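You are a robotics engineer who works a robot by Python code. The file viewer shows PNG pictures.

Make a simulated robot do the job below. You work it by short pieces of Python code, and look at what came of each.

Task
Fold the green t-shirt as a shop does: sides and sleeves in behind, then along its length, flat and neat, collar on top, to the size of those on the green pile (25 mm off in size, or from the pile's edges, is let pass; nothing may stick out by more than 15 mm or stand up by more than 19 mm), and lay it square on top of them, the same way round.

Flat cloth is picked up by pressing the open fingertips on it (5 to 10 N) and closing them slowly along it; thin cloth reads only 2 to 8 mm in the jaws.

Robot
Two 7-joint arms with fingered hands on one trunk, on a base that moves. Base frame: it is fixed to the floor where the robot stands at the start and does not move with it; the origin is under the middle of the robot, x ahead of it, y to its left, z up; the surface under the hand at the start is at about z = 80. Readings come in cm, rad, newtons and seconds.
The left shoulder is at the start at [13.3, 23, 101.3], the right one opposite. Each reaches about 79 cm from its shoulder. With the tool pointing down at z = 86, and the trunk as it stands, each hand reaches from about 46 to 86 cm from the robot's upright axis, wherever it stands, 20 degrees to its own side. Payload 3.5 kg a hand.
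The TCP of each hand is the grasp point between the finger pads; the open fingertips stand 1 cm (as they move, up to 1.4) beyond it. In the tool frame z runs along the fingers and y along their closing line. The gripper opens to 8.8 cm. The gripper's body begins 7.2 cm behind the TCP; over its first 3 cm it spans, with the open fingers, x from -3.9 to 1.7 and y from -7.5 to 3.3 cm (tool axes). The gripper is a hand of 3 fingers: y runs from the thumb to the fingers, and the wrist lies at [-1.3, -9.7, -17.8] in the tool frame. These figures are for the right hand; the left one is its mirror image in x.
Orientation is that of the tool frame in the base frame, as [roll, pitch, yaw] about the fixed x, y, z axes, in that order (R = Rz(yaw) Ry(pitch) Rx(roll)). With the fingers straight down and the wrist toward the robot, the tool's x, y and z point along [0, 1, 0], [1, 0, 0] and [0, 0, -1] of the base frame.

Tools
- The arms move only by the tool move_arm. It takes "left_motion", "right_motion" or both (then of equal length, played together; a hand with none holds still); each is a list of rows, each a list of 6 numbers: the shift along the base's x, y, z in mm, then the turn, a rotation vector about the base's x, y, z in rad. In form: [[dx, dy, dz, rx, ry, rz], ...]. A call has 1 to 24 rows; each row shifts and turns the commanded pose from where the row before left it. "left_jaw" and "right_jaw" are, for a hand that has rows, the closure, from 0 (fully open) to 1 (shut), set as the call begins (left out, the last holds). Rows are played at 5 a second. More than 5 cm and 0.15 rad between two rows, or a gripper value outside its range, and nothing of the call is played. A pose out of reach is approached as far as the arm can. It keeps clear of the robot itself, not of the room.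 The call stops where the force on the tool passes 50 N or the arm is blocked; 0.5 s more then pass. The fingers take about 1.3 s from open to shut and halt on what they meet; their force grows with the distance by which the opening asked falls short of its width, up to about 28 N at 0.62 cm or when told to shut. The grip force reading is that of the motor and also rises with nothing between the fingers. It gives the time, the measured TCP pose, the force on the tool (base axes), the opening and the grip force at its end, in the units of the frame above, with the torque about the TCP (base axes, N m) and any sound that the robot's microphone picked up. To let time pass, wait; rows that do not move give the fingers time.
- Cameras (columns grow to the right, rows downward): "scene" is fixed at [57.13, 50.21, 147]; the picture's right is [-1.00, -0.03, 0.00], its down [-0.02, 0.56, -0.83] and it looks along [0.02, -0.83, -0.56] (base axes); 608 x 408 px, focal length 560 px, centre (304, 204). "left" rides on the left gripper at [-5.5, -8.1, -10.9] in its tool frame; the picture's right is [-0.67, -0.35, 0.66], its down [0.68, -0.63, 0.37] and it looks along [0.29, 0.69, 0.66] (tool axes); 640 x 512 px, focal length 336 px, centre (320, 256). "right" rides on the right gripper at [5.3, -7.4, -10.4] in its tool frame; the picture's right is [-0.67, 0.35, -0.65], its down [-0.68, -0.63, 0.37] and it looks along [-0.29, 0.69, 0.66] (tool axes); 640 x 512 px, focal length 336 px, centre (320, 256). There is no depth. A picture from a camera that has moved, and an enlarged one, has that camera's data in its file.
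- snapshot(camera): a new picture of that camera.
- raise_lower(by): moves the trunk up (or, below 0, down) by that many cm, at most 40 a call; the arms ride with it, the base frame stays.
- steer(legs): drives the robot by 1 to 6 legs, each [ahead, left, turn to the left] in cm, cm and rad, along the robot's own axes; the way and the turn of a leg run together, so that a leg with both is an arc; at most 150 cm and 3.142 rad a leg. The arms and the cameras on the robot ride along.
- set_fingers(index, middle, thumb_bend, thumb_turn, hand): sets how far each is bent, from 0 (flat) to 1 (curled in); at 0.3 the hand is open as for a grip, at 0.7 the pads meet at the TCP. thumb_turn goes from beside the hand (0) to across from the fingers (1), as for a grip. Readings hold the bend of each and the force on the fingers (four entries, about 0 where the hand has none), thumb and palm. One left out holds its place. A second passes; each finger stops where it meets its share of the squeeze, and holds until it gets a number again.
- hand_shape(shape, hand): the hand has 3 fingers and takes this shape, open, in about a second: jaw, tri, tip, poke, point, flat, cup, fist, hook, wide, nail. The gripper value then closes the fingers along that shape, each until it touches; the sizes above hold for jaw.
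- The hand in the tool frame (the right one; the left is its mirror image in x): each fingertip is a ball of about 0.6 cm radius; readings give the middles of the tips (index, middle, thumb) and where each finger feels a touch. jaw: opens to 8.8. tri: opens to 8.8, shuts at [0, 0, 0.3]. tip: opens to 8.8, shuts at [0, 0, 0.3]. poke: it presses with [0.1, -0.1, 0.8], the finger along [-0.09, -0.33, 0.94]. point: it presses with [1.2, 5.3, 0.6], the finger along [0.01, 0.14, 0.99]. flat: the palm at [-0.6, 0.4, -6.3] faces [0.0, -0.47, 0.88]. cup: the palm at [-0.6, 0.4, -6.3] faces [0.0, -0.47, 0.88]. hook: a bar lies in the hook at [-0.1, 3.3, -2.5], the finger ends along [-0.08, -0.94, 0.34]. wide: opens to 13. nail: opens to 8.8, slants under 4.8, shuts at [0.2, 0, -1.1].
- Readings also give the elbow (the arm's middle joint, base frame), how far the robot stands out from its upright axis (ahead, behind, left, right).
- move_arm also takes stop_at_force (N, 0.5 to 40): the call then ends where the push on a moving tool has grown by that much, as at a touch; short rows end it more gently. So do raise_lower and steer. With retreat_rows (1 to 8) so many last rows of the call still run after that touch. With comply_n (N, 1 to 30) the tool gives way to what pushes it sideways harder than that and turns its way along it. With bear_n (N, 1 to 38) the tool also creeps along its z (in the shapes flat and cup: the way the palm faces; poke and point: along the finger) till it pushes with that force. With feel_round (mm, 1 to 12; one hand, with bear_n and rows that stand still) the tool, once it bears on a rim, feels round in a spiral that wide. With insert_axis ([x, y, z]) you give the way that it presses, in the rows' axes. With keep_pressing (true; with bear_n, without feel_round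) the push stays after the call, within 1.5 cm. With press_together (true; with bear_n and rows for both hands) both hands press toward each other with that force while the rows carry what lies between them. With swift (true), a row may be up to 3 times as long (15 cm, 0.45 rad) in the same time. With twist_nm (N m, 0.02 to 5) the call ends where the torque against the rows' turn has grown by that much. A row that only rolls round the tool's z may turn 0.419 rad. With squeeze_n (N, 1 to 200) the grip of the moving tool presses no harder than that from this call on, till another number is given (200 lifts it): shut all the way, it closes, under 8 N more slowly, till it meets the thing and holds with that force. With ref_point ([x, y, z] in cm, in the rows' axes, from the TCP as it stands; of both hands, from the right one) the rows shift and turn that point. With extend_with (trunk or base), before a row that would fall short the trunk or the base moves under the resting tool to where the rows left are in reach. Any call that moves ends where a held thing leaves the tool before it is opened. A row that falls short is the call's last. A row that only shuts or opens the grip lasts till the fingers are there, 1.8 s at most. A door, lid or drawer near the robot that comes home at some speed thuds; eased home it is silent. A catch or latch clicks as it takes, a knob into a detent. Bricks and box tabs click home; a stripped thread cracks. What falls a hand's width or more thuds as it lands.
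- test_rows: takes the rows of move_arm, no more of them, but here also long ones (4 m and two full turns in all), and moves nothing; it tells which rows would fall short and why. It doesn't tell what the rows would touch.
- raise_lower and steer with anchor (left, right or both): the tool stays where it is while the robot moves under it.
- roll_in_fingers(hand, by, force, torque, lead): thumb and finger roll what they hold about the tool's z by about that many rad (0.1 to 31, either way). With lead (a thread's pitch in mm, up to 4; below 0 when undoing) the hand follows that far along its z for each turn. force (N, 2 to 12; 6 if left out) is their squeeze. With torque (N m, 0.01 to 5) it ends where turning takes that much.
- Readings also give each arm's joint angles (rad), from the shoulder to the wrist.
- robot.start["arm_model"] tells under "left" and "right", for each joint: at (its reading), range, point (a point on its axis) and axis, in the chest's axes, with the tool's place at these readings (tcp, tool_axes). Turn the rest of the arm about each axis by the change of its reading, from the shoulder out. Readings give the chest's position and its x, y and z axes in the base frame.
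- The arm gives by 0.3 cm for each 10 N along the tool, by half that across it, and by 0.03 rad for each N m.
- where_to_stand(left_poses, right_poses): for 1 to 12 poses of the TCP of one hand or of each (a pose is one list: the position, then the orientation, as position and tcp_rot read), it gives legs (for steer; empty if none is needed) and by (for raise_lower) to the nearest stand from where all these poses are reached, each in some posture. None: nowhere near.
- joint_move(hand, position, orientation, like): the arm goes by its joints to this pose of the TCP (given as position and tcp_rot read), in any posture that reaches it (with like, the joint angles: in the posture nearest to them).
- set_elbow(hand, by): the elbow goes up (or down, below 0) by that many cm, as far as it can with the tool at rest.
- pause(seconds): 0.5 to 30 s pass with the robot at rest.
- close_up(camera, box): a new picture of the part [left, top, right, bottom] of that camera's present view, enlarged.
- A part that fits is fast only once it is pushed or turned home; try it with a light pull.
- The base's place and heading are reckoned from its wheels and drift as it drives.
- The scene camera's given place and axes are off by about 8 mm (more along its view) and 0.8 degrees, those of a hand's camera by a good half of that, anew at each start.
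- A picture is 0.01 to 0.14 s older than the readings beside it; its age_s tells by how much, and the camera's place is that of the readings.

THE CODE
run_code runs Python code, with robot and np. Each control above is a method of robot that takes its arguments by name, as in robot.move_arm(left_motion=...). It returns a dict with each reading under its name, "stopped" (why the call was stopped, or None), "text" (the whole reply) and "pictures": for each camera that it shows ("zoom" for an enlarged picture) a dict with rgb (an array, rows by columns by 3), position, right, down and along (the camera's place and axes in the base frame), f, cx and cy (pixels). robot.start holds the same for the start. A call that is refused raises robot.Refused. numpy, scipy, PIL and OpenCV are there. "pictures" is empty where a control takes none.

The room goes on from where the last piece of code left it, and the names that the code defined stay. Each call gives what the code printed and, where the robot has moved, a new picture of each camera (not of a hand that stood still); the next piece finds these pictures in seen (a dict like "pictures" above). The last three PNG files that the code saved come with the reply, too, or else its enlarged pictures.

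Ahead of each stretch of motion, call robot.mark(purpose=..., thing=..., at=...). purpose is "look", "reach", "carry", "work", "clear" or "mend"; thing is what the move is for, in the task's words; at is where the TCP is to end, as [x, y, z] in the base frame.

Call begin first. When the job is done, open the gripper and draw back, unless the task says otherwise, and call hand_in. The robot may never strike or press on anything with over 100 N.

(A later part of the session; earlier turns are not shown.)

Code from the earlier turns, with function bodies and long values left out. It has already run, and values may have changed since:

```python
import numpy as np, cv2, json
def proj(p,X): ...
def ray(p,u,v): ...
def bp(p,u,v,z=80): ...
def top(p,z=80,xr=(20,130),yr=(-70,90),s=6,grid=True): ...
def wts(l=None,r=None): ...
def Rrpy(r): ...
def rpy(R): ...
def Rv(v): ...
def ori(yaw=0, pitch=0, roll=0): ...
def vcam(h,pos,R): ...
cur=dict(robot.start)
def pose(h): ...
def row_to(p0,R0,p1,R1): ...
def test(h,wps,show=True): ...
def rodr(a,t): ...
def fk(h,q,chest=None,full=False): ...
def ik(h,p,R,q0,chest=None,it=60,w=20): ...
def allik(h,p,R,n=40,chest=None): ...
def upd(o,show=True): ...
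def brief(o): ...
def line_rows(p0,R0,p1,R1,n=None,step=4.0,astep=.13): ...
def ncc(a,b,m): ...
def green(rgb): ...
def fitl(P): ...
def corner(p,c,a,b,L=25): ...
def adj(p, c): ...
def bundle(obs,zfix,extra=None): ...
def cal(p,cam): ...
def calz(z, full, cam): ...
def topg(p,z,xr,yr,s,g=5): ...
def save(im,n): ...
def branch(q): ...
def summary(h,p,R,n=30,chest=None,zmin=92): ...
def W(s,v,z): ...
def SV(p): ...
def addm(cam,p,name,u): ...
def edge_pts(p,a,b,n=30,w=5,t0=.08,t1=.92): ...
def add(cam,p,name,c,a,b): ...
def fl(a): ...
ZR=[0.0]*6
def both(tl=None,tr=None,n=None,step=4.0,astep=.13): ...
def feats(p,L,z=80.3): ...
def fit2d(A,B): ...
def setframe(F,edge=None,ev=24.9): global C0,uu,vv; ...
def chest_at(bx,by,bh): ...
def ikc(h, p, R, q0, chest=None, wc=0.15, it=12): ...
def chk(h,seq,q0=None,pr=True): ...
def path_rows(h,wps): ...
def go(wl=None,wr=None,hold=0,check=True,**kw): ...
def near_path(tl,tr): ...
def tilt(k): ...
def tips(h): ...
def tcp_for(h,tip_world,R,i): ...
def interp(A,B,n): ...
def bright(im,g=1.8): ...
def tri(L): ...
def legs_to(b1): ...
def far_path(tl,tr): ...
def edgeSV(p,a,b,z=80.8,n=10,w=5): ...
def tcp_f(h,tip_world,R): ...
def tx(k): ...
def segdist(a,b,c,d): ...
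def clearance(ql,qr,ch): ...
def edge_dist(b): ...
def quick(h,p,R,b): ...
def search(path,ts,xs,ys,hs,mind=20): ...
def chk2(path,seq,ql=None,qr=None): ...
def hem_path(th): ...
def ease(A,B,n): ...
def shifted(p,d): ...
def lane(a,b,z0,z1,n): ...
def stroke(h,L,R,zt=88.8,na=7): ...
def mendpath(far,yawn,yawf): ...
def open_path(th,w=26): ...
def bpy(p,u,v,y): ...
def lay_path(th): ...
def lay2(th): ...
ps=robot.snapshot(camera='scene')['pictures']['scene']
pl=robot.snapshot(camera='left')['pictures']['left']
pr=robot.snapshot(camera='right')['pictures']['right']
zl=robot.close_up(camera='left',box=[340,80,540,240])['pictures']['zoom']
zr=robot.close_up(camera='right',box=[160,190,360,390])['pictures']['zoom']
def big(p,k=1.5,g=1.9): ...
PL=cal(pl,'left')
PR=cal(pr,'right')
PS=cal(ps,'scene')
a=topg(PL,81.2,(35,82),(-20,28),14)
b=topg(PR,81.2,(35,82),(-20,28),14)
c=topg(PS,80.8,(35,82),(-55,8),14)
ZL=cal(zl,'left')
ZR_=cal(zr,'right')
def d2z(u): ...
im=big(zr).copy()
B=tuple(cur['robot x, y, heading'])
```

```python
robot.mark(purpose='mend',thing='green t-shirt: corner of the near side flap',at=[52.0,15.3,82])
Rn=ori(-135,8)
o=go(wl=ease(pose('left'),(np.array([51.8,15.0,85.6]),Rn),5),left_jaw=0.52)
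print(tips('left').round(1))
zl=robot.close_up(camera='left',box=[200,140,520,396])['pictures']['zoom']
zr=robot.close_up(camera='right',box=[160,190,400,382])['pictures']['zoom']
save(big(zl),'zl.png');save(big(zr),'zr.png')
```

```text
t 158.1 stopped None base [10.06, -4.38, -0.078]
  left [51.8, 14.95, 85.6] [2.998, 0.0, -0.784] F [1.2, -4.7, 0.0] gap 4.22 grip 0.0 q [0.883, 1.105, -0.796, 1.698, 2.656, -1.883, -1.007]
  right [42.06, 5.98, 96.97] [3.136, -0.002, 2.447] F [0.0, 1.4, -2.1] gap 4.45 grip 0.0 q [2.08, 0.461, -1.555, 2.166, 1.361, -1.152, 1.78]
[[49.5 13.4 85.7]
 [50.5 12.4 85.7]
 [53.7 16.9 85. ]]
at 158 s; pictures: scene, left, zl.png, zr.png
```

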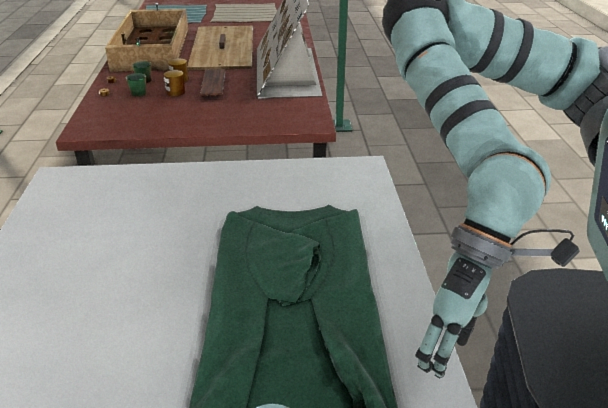

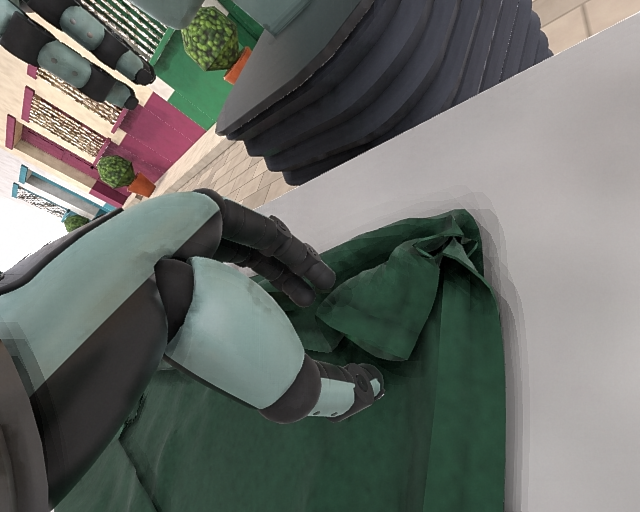

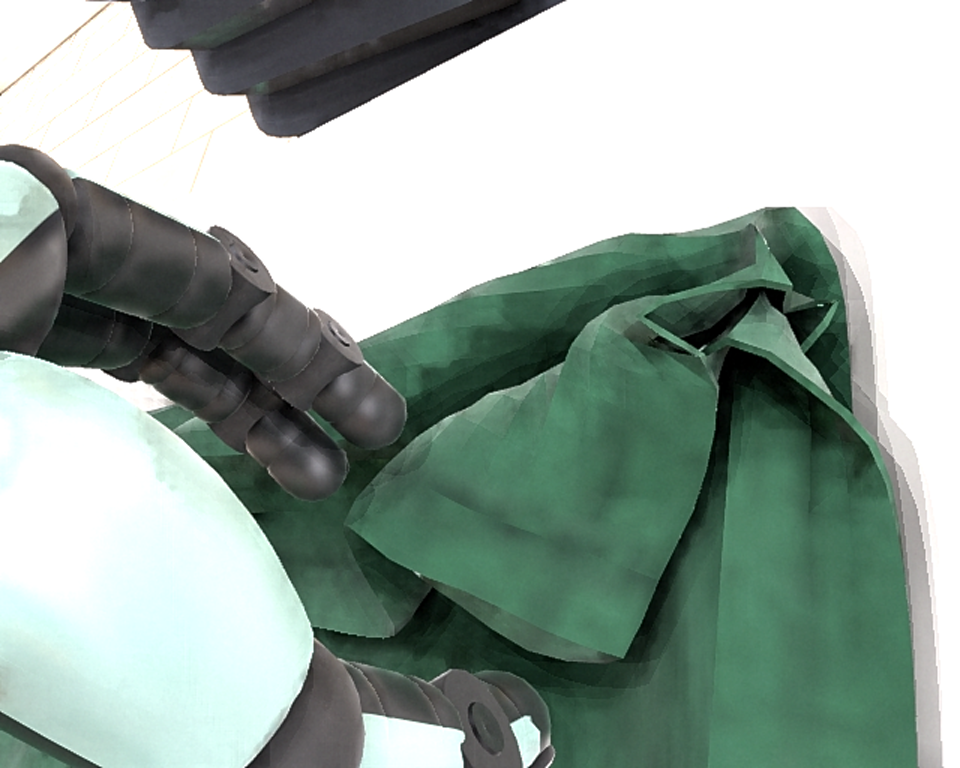

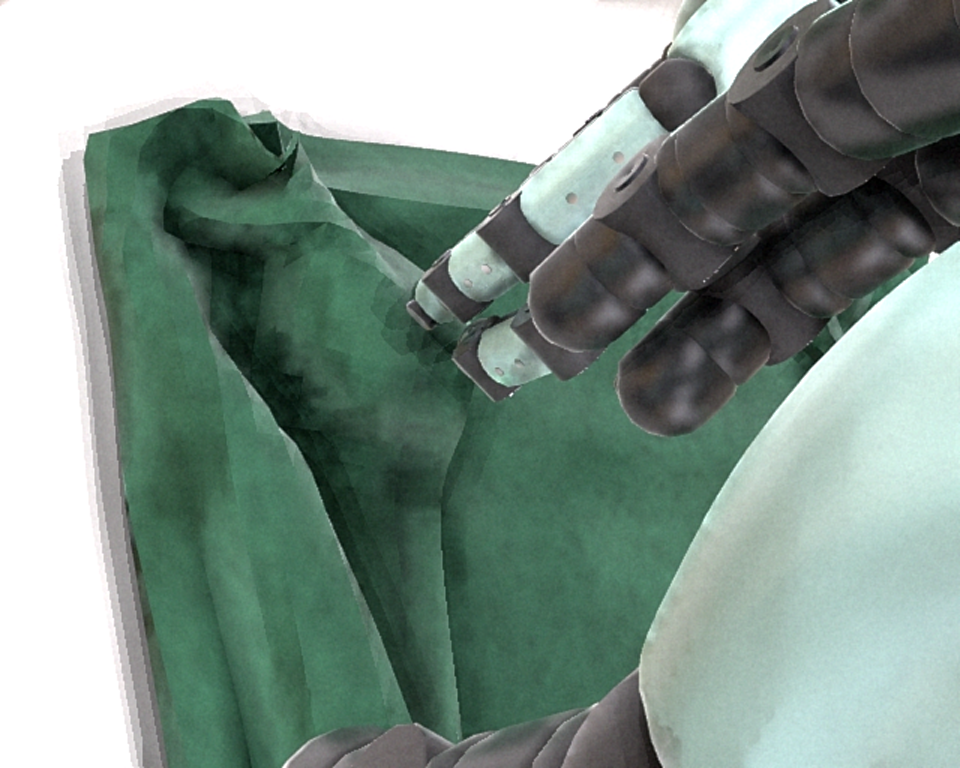

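```python
ZL2=cal(zl,'left')
for n,a,b in [('corner',(415,613),(623,657)),('peak',(149,411),(346,524)),('valley',(235,512),(432,590)),('v2',(160,570),(390,637)),('hemB',(612,290),(703,355)),('hemC',(560,232),(643,315)),('hemD',(738,228),(790,288)),('mid',(310,585),(520,648)),('bodyhem',(765,425),(885,470))]:
    X,e=tri([(ZL,d2z(a)),(ZL2,d2z(b))]);print(n,X.round(1),e)
```

```text
corner [52.1 16.1 81.3] [0.01, 0.01]
peak [51.3 12.5 84.7] [0.04, 0.04]
valley [51.9 13.5 83.2] [0.06, 0.06]
v2 [52.5 10.9 81.4] [0.05, 0.05]
hemB [48.  18.  83.6] [0.02, 0.02]
hemC [47.3 16.9 83.8] [0.01, 0.01]
hemD [46.6 18.8 83. ] [0.03, 0.03]
mid [52.4 14.8 82.2] [0.01, 0.01]
bodyhem [49.8 20.9 83.8] [0.12, 0.12]
at 158 s; pictures: none, as the robot has not moved
```

```python
o=go(wl=[(np.array([52.2,16.3,84.4]),Rn),(np.array([52.1,16.3,83.0]),Rn),(np.array([52.0,16.2,81.95]),Rn)])
print(tips('left').round(1),cur['left_finger forces'])
zl=robot.close_up(camera='left',box=[240,180,480,372])['pictures']['zoom']
zr=robot.close_up(camera='right',box=[160,190,400,382])['pictures']['zoom']
save(big(zl),'zl.png');save(big(zr),'zr.png')
```

```text
t 159.1 stopped None base [10.06, -4.38, -0.078]
  left [51.99, 16.23, 81.97] [2.998, 0.0, -0.784] F [0.8, -4.1, 0.8] gap 4.22 grip 0.2 q [0.824, 1.068, -0.798, 1.623, 2.599, -1.885, -1.094]
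  right [42.01, 5.96, 96.99] [3.136, -0.002, 2.447] F [0.1, 0.9, -1.9] gap 4.45 grip 0.0 q [2.08, 0.461, -1.555, 2.166, 1.361, -1.152, 1.78]
[[49.7 14.7 82.1]
 [50.7 13.7 82.1]
 [53.9 18.2 81.4]] [0.0, 0.0, 0.0, 0.1, 0.1, 0.0]
at 159 s; pictures: scene, left, zl.png, zr.png
```

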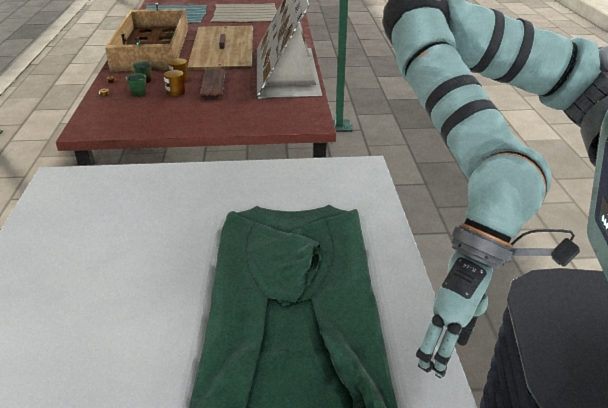

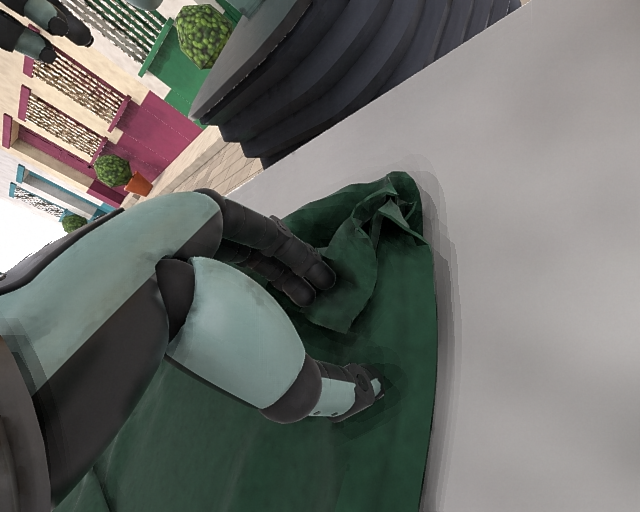

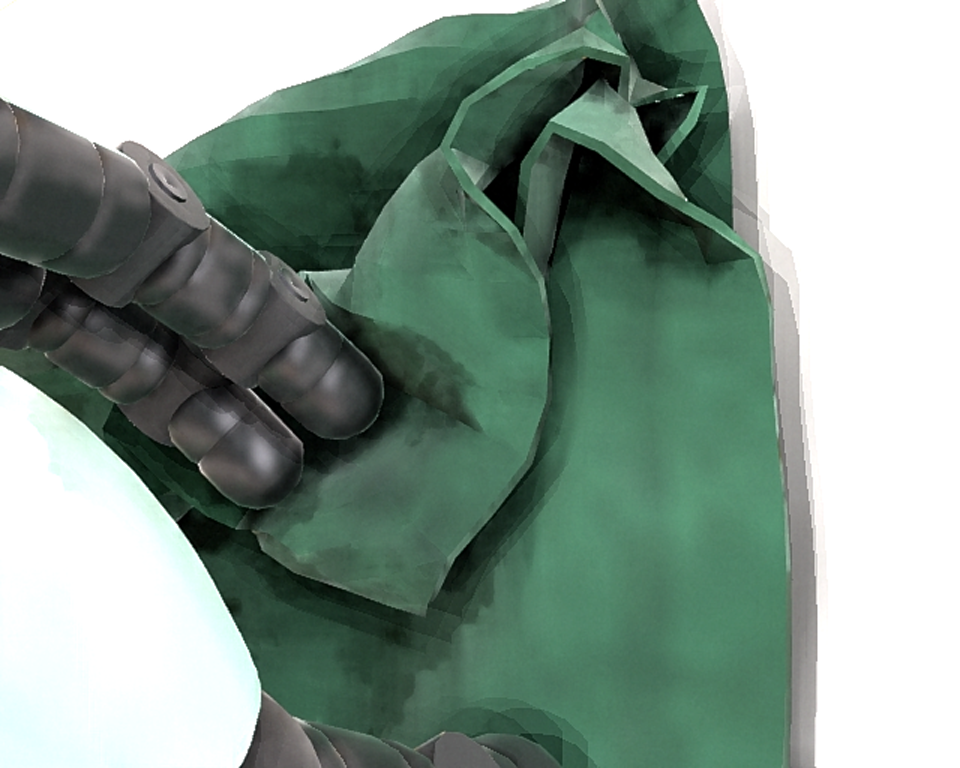

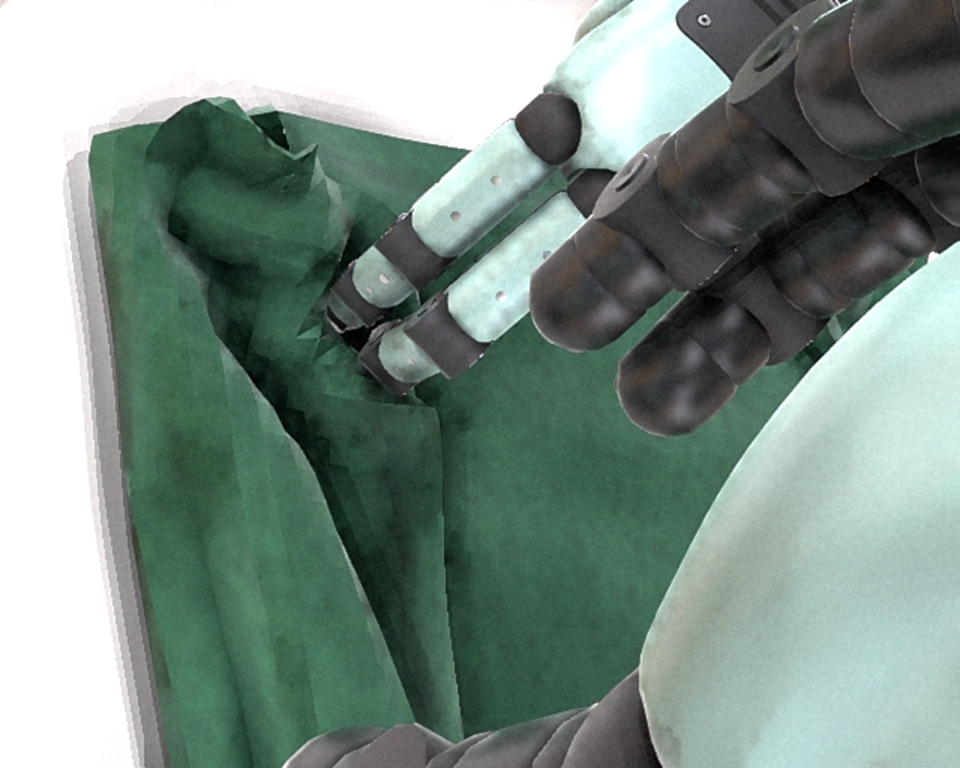

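```python
rows=[[-1.2,-1.2,-0.5,0,0,0]]*7+[[-1.2,-1.2,0,0,0,0]]*3+[ZR]*2
o=upd(robot.move_arm(left_motion=rows,left_jaw=1,squeeze_n=7.5))
print(tips('left').round(1),cur['left_finger forces'])
zl=robot.close_up(camera='left',box=[240,180,480,372])['pictures']['zoom']
zr=robot.close_up(camera='right',box=[160,190,400,382])['pictures']['zoom']
save(big(zl),'zl.png');save(big(zr),'zr.png')
```

```text
t 161.8 stopped None base [10.05, -4.38, -0.078]
  left [50.83, 15.0, 81.62] [3.0, 0.0, -0.784] F [1.0, -4.6, 1.2] gap 0.0 grip 7.3 q [0.803, 1.059, -0.796, 1.679, 2.559, -1.841, -1.073]
  right [42.02, 5.97, 96.98] [3.136, -0.002, 2.447] F [0.1, 0.8, -1.1] gap 4.45 grip 0.1 q [2.08, 0.461, -1.555, 2.166, 1.361, -1.152, 1.78]
[[50.3 15.2 81.4]
 [51.3 14.1 81.3]
 [51.4 15.4 81.2]] [0.0, 0.0, 0.1, 0.1, 0.1, 0.0]
at 162 s; pictures: scene, left, zl.png, zr.png
```

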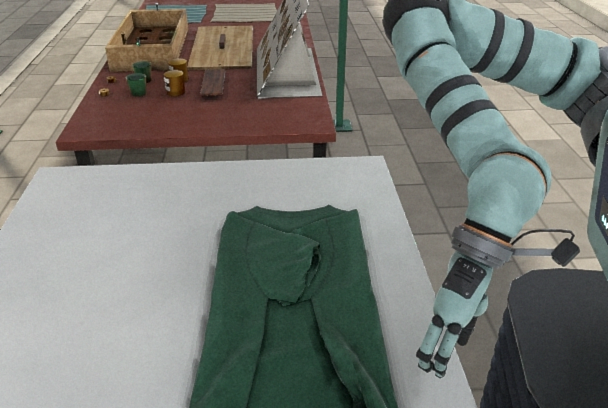

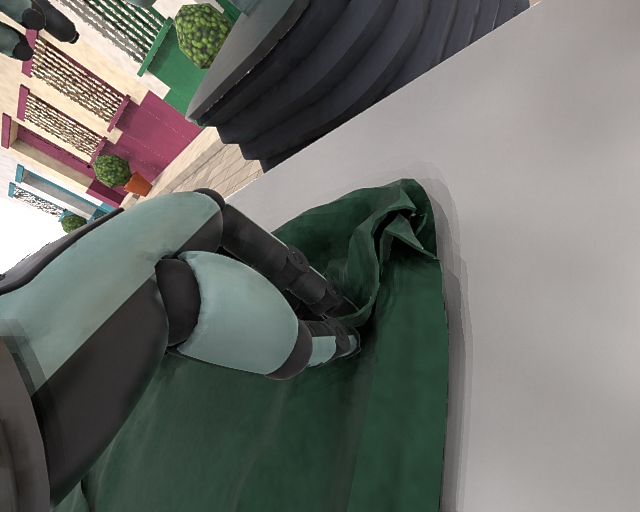

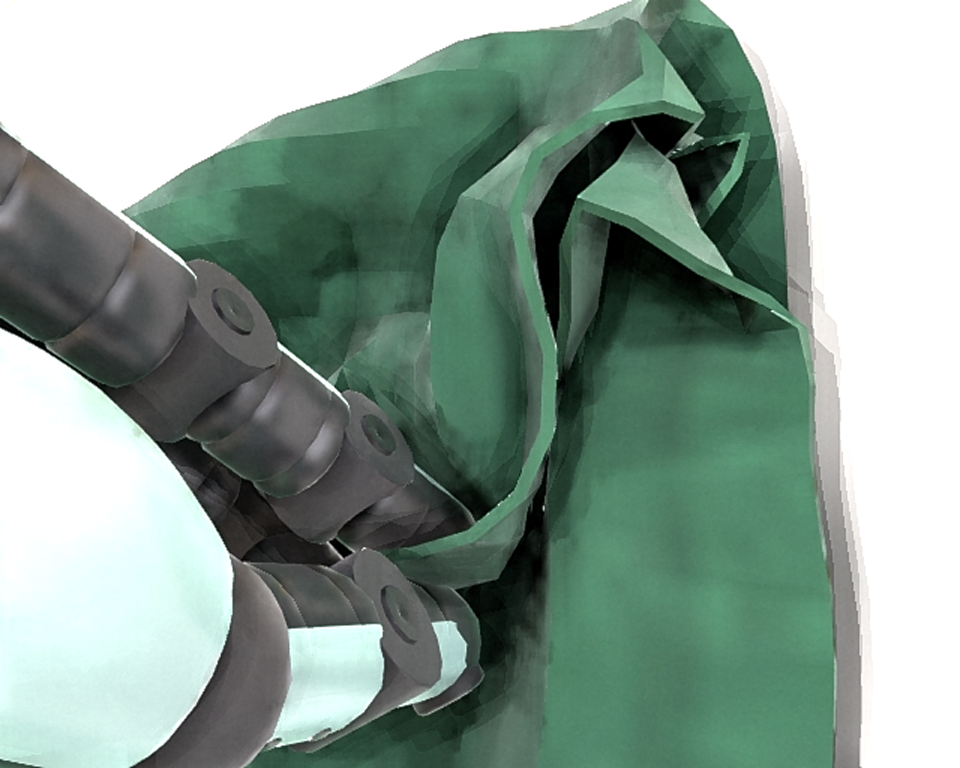

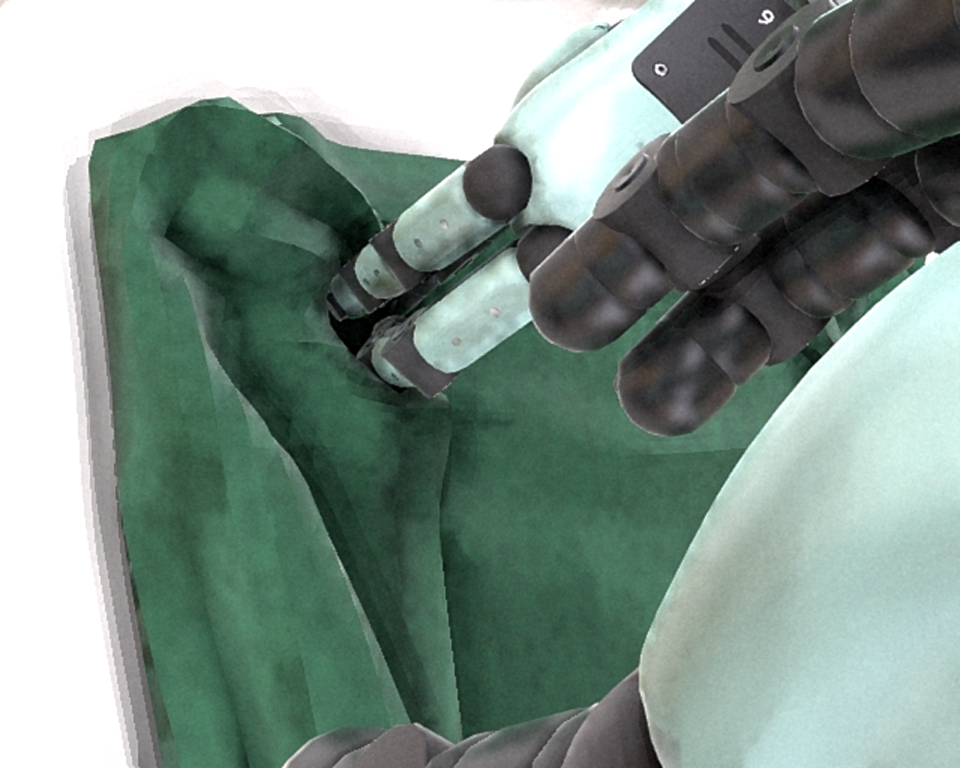

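```python
robot.mark(purpose='mend',thing='green t-shirt: near side flap',at=[49.5,19,90])
R5=ori(-135,4)
wl=[(np.array([50.8,15.2,82.3]),Rn),(np.array([50.6,16.2,84]),Rn),(np.array([50.2,17.4,86]),ori(-135,6)),(np.array([49.8,18.4,88]),ori(-135,5)),(np.array([49.5,19,90]),R5)]
o=go(wl=wl,hold=1,squeeze_n=16,left_jaw=1)
zl=robot.close_up(camera='left',box=[200,140,560,428])['pictures']['zoom']
zr=robot.close_up(camera='right',box=[120,130,480,418])['pictures']['zoom']
save(big(zl),'zl.png');save(big(zr),'zr.png')
```

```text
t 163.4 stopped None base [10.05, -4.38, -0.078]
  left [49.46, 18.97, 89.99] [3.077, 0.0, -0.785] F [0.3, -5.5, -0.1] gap 0.0 grip 15.8 q [0.857, 1.309, -0.731, 1.876, 2.719, -1.883, -0.979]
  right [42.04, 5.97, 96.98] [3.136, -0.002, 2.447] F [0.5, 0.8, -1.4] gap 4.45 grip 0.0 q [2.079, 0.463, -1.555, 2.166, 1.361, -1.15, 1.778]
at 164 s; pictures: scene, left, zl.png, zr.png
```

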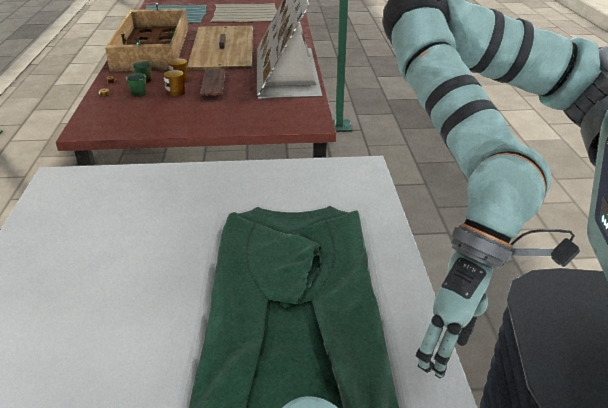

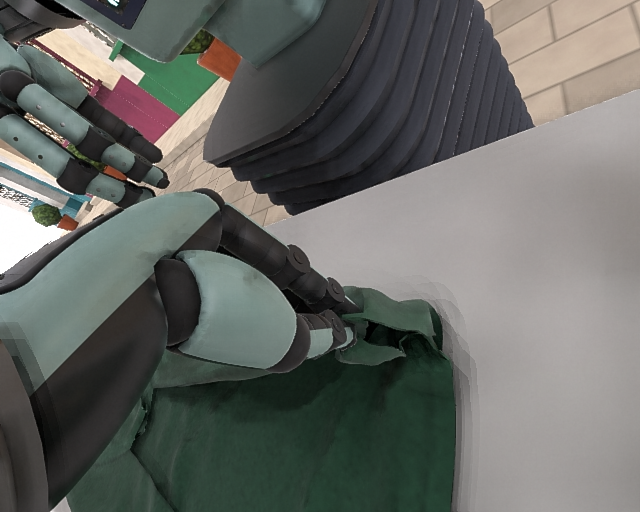

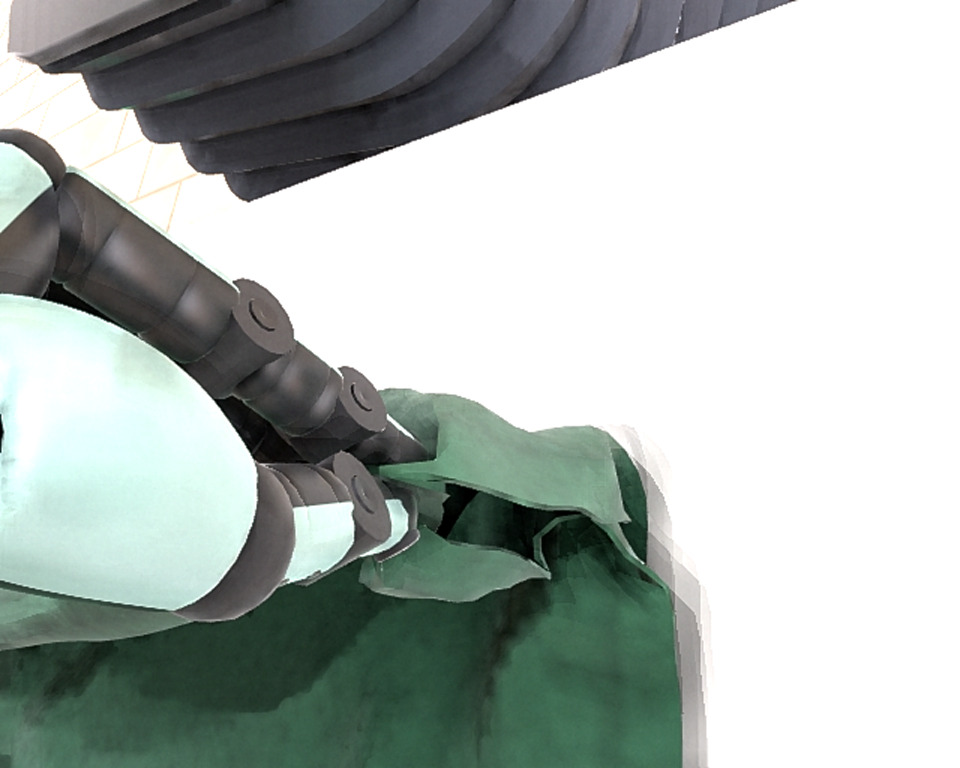

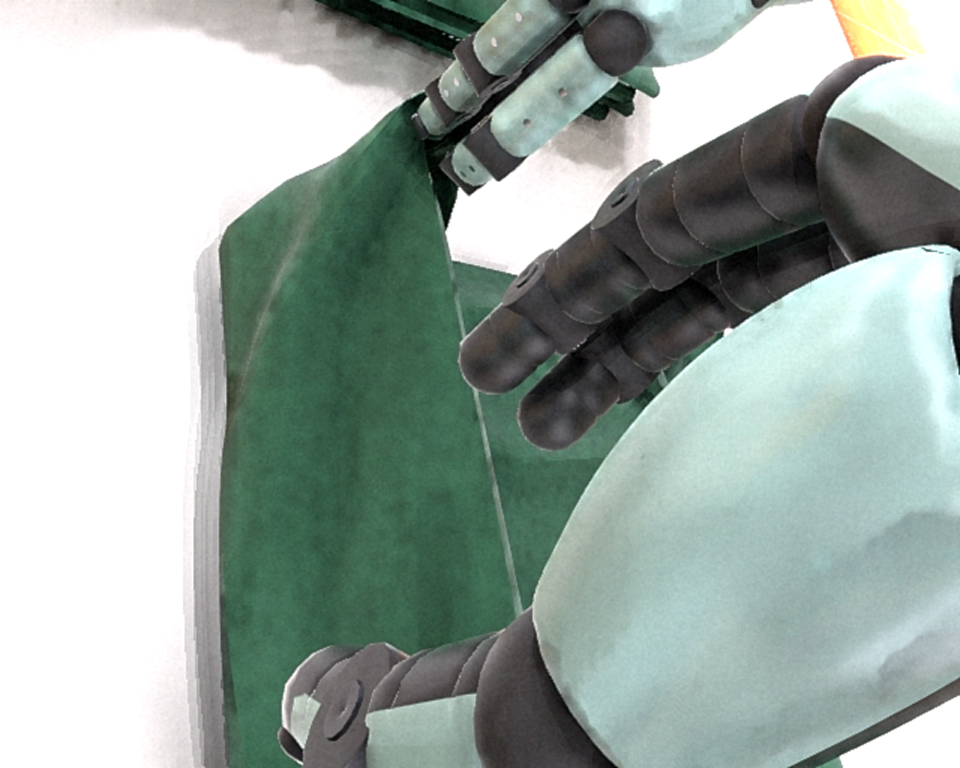

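```python
zl=robot.close_up(camera='left',box=[310,270,460,390])['pictures']['zoom']
zr=robot.close_up(camera='right',box=[200,140,350,260])['pictures']['zoom']
save(big(zl,1.5,2.2),'zl.png');save(big(zr,1.5,2.2),'zr.png')
ZL3=cal(zl,'left');ZR3=cal(zr,'right')
pl=cal(robot.snapshot(camera='left')['pictures']['left'],'left');pr=cal(robot.snapshot(camera='right')['pictures']['right'],'right');ps=cal(robot.snapshot(camera='scene')['pictures']['scene'],'scene')
a=topg(pl,80.6,(35,82),(-20,28),12);b=topg(pr,80.6,(35,82),(-20,28),12)
save(bright(np.hstack([a,b]),1.6),'t1.png')
```

```text
at 164 s; pictures: zl.png, zr.png, t1.png
```

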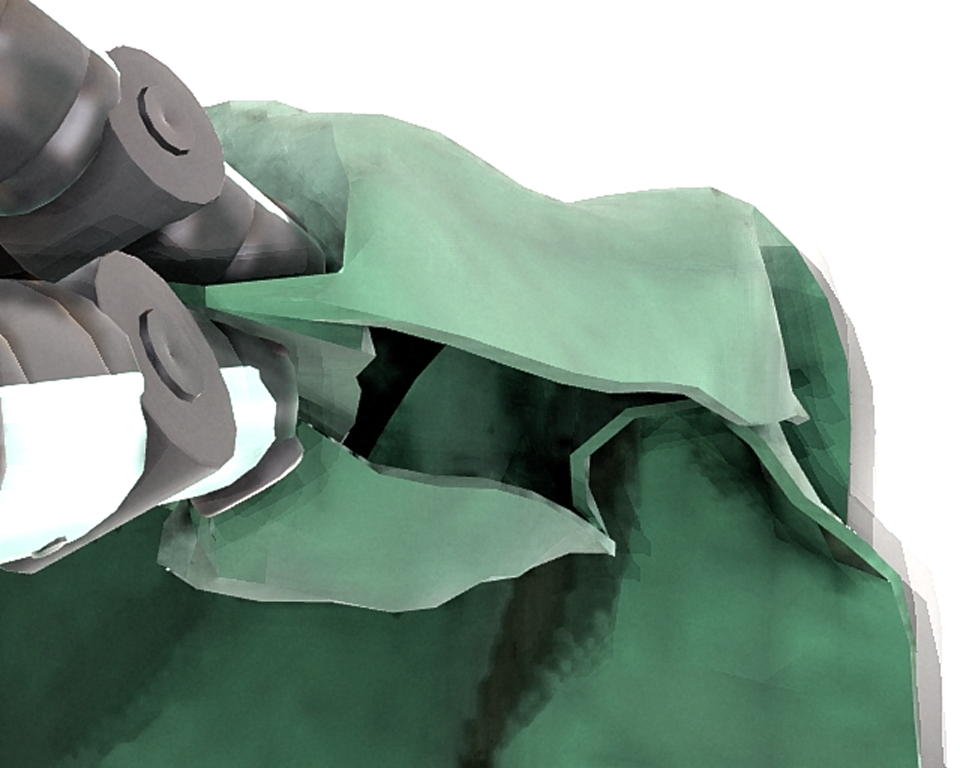

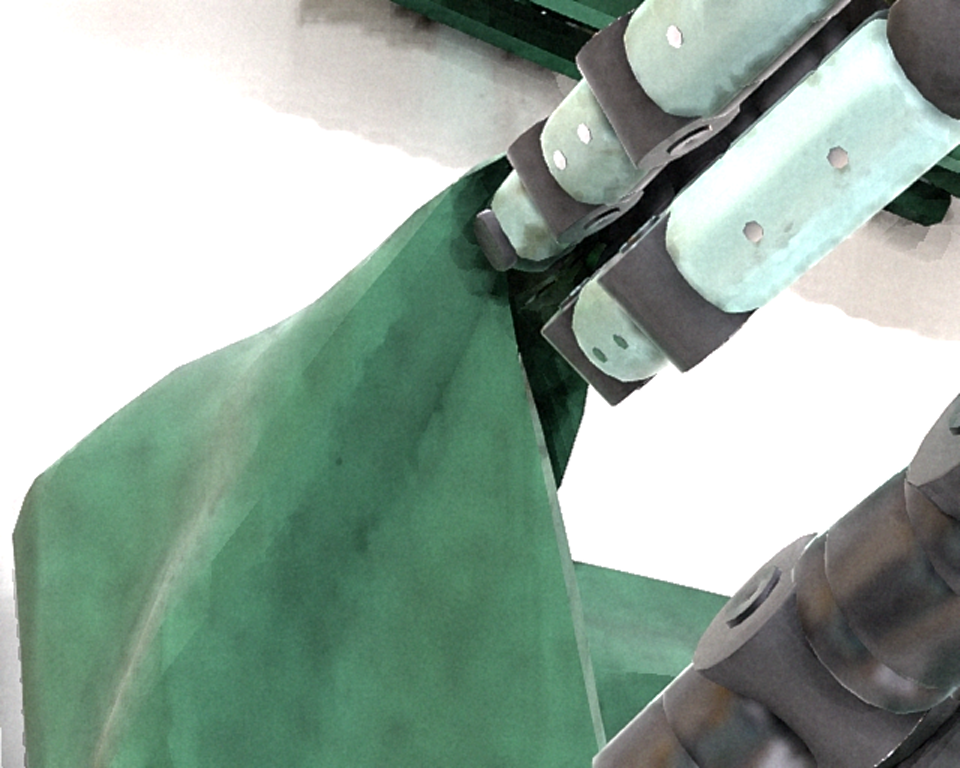

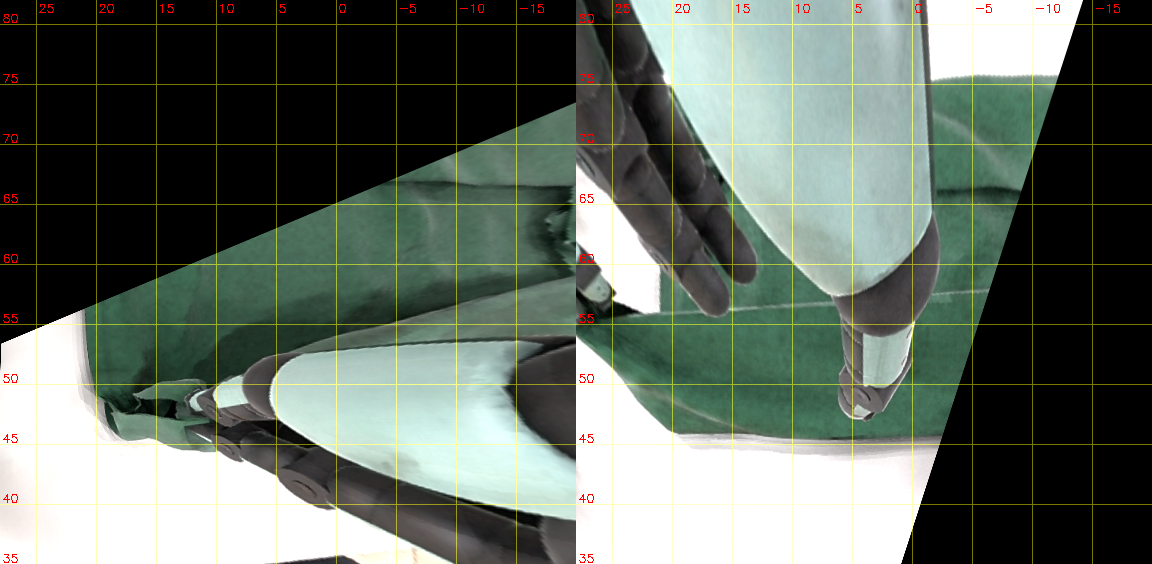

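```python
robot.mark(purpose='mend',thing='green t-shirt: near side flap',at=[55.9,20.4,82])
wl=[(np.array(p_),ori(-135,k)) for p_,k in [((51.2,19.2,89.5),4),((52.9,19.6,88.2),4),((54.5,20.0,86.7),5),((55.8,20.4,85.0),6),((56.5,20.6,83.5),7),((56.4,20.6,82.6),8),((56.0,20.4,82.0),8)]]
o=go(wl=wl,hold=1)
zl=robot.close_up(camera='left',box=[240,140,560,396])['pictures']['zoom']
save(big(zl,1.5,2),'zl.png')
pl=cal(robot.snapshot(camera='left')['pictures']['left'],'left');pr=cal(robot.snapshot(camera='right')['pictures']['right'],'right');ps=cal(robot.snapshot(camera='scene')['pictures']['scene'],'scene')
a=topg(pl,80.8,(35,82),(-20,28),12);b=topg(pr,80.8,(35,82),(-20,28),12)
save(bright(np.hstack([a,b]),1.6),'t1.png')
save(bright(topg(ps,80.8,(35,82),(-55,8),14),1.6),'t2.png')
```

```text
t 165.3 stopped None base [10.06, -4.38, -0.078]
  left [55.98, 20.44, 82.02] [3.004, 0.002, -0.789] F [1.9, -3.9, 0.2] gap 0.0 grip 16.1 q [0.895, 1.054, -0.817, 1.386, 2.7, -2.049, -1.173]
  right [42.0, 5.98, 96.99] [3.136, -0.002, 2.447] F [0.5, 0.9, -1.3] gap 4.45 grip 0.0 q [2.08, 0.461, -1.555, 2.166, 1.361, -1.152, 1.78]
at 165 s; pictures: scene, left, zl.png, t1.png, t2.png
```

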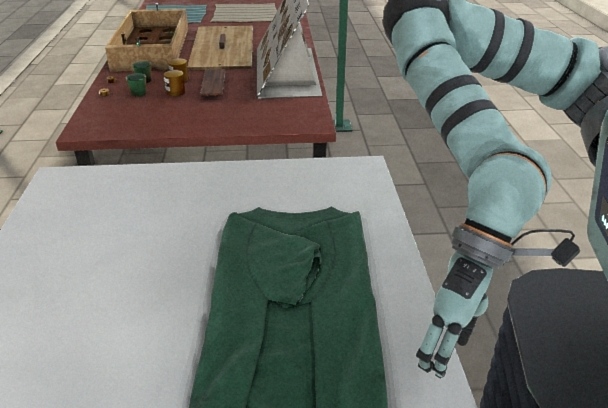

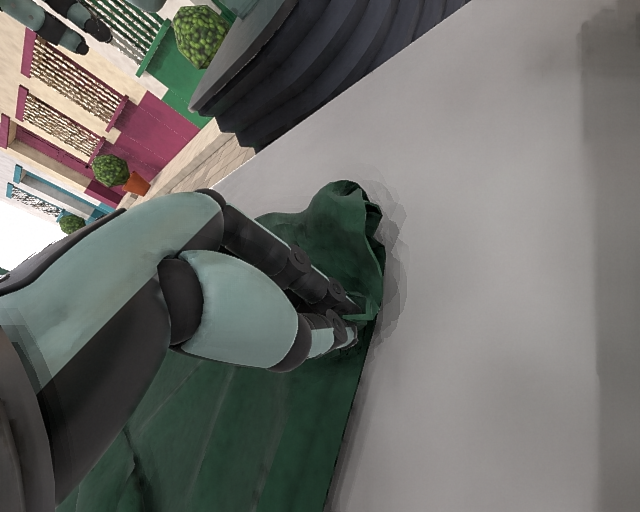

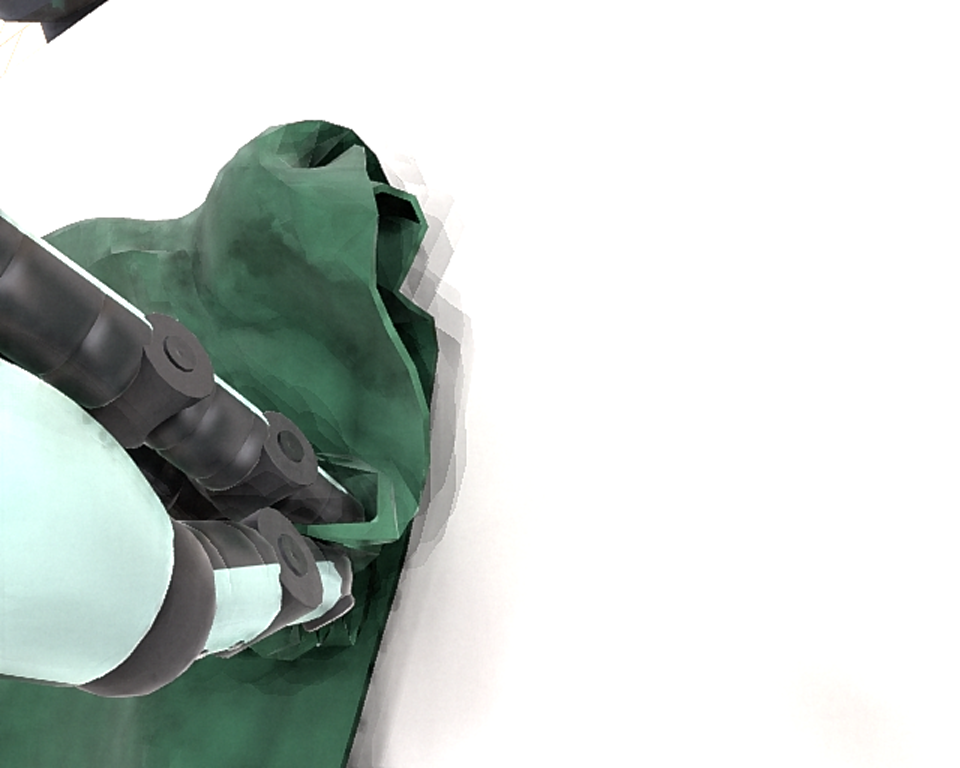

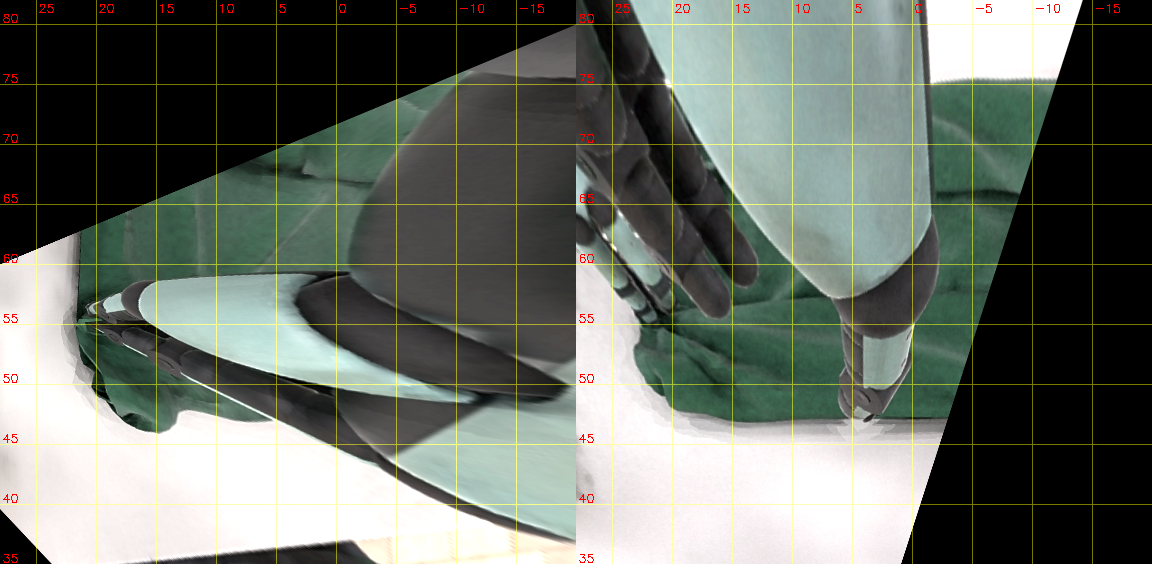

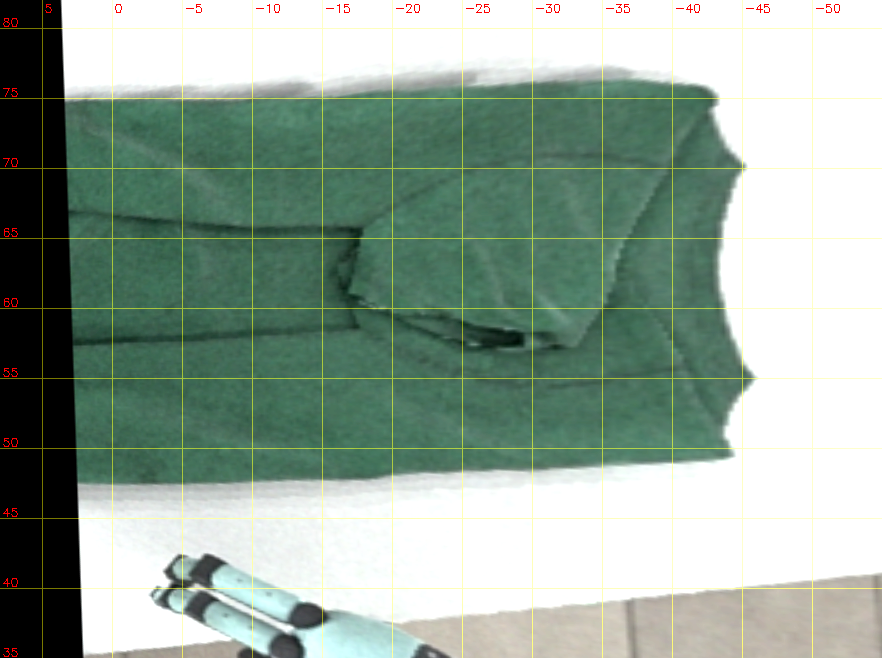

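```python
robot.mark(purpose='mend',thing='green t-shirt: corner of the far side flap',at=[66,17,87])
p0,R0=pose('left')
o=go(wl=[(p0+[.25,.25,.1],R0),(p0+[.5,.5,.3],R0),(p0+[.6,.6,.8],R0),(p0+[.6,.6,2.2],R0)],left_jaw=0.72)
p0,R0=pose('left')
A=(p0+[0.3,0,2.5],ori(-130,7));Bp=(np.array([65.5,17.6,87.5]),ori(-35,8))
wl=[A]+[(p_+[0,0,1.5*np.sin(np.pi*(k+1)/12)],R_) for k,(p_,R_) in enumerate(interp(A,Bp,12))]
o=go(wl=wl,left_jaw=0.52)
zl=robot.close_up(camera='left',box=[240,180,560,436])['pictures']['zoom']
save(big(zl,1.5,2),'zl.png');ZL4=cal(zl,'left')
pl=cal(robot.snapshot(camera='left')['pictures']['left'],'left');pr=cal(robot.snapshot(camera='right')['pictures']['right'],'right')
a=topg(pl,81.2,(35,82),(-20,28),12);b=topg(pr,80.8,(35,82),(-20,28),12)
save(bright(np.hstack([a,b]),1.6),'t1.png')
zr=robot.close_up(camera='right',box=[170,160,410,352])['pictures']['zoom'];save(big(zr,1.5,2),'zr.png')
```

```text
t 166.6 stopped None base [10.05, -4.38, -0.078]
  left [56.62, 21.05, 84.24] [3.004, 0.002, -0.789] F [1.0, -4.0, -1.1] gap 2.75 grip 0.1 q [0.939, 1.087, -0.826, 1.382, 2.763, -2.091, -1.14]
  right [42.01, 5.97, 96.99] [3.136, -0.002, 2.447] F [0.6, 1.2, -1.2] gap 4.45 grip 0.1 q [2.08, 0.461, -1.555, 2.166, 1.361, -1.152, 1.78]
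t 169.8 stopped None base [10.06, -4.38, -0.078]
  left [65.51, 17.56, 87.42] [3.004, 0.002, 0.965] F [-0.7, -1.6, -0.6] gap 4.18 grip 0.0 q [0.836, 1.333, -0.841, 1.92, 1.325, -0.785, 0.565]
  right [42.01, 5.98, 96.99] [3.136, -0.002, 2.447] F [0.6, 0.8, -1.5] gap 4.45 grip 0.1 q [2.079, 0.463, -1.555, 2.166, 1.361, -1.152, 1.78]
at 170 s; pictures: scene, left, zl.png, t1.png, zr.png
```

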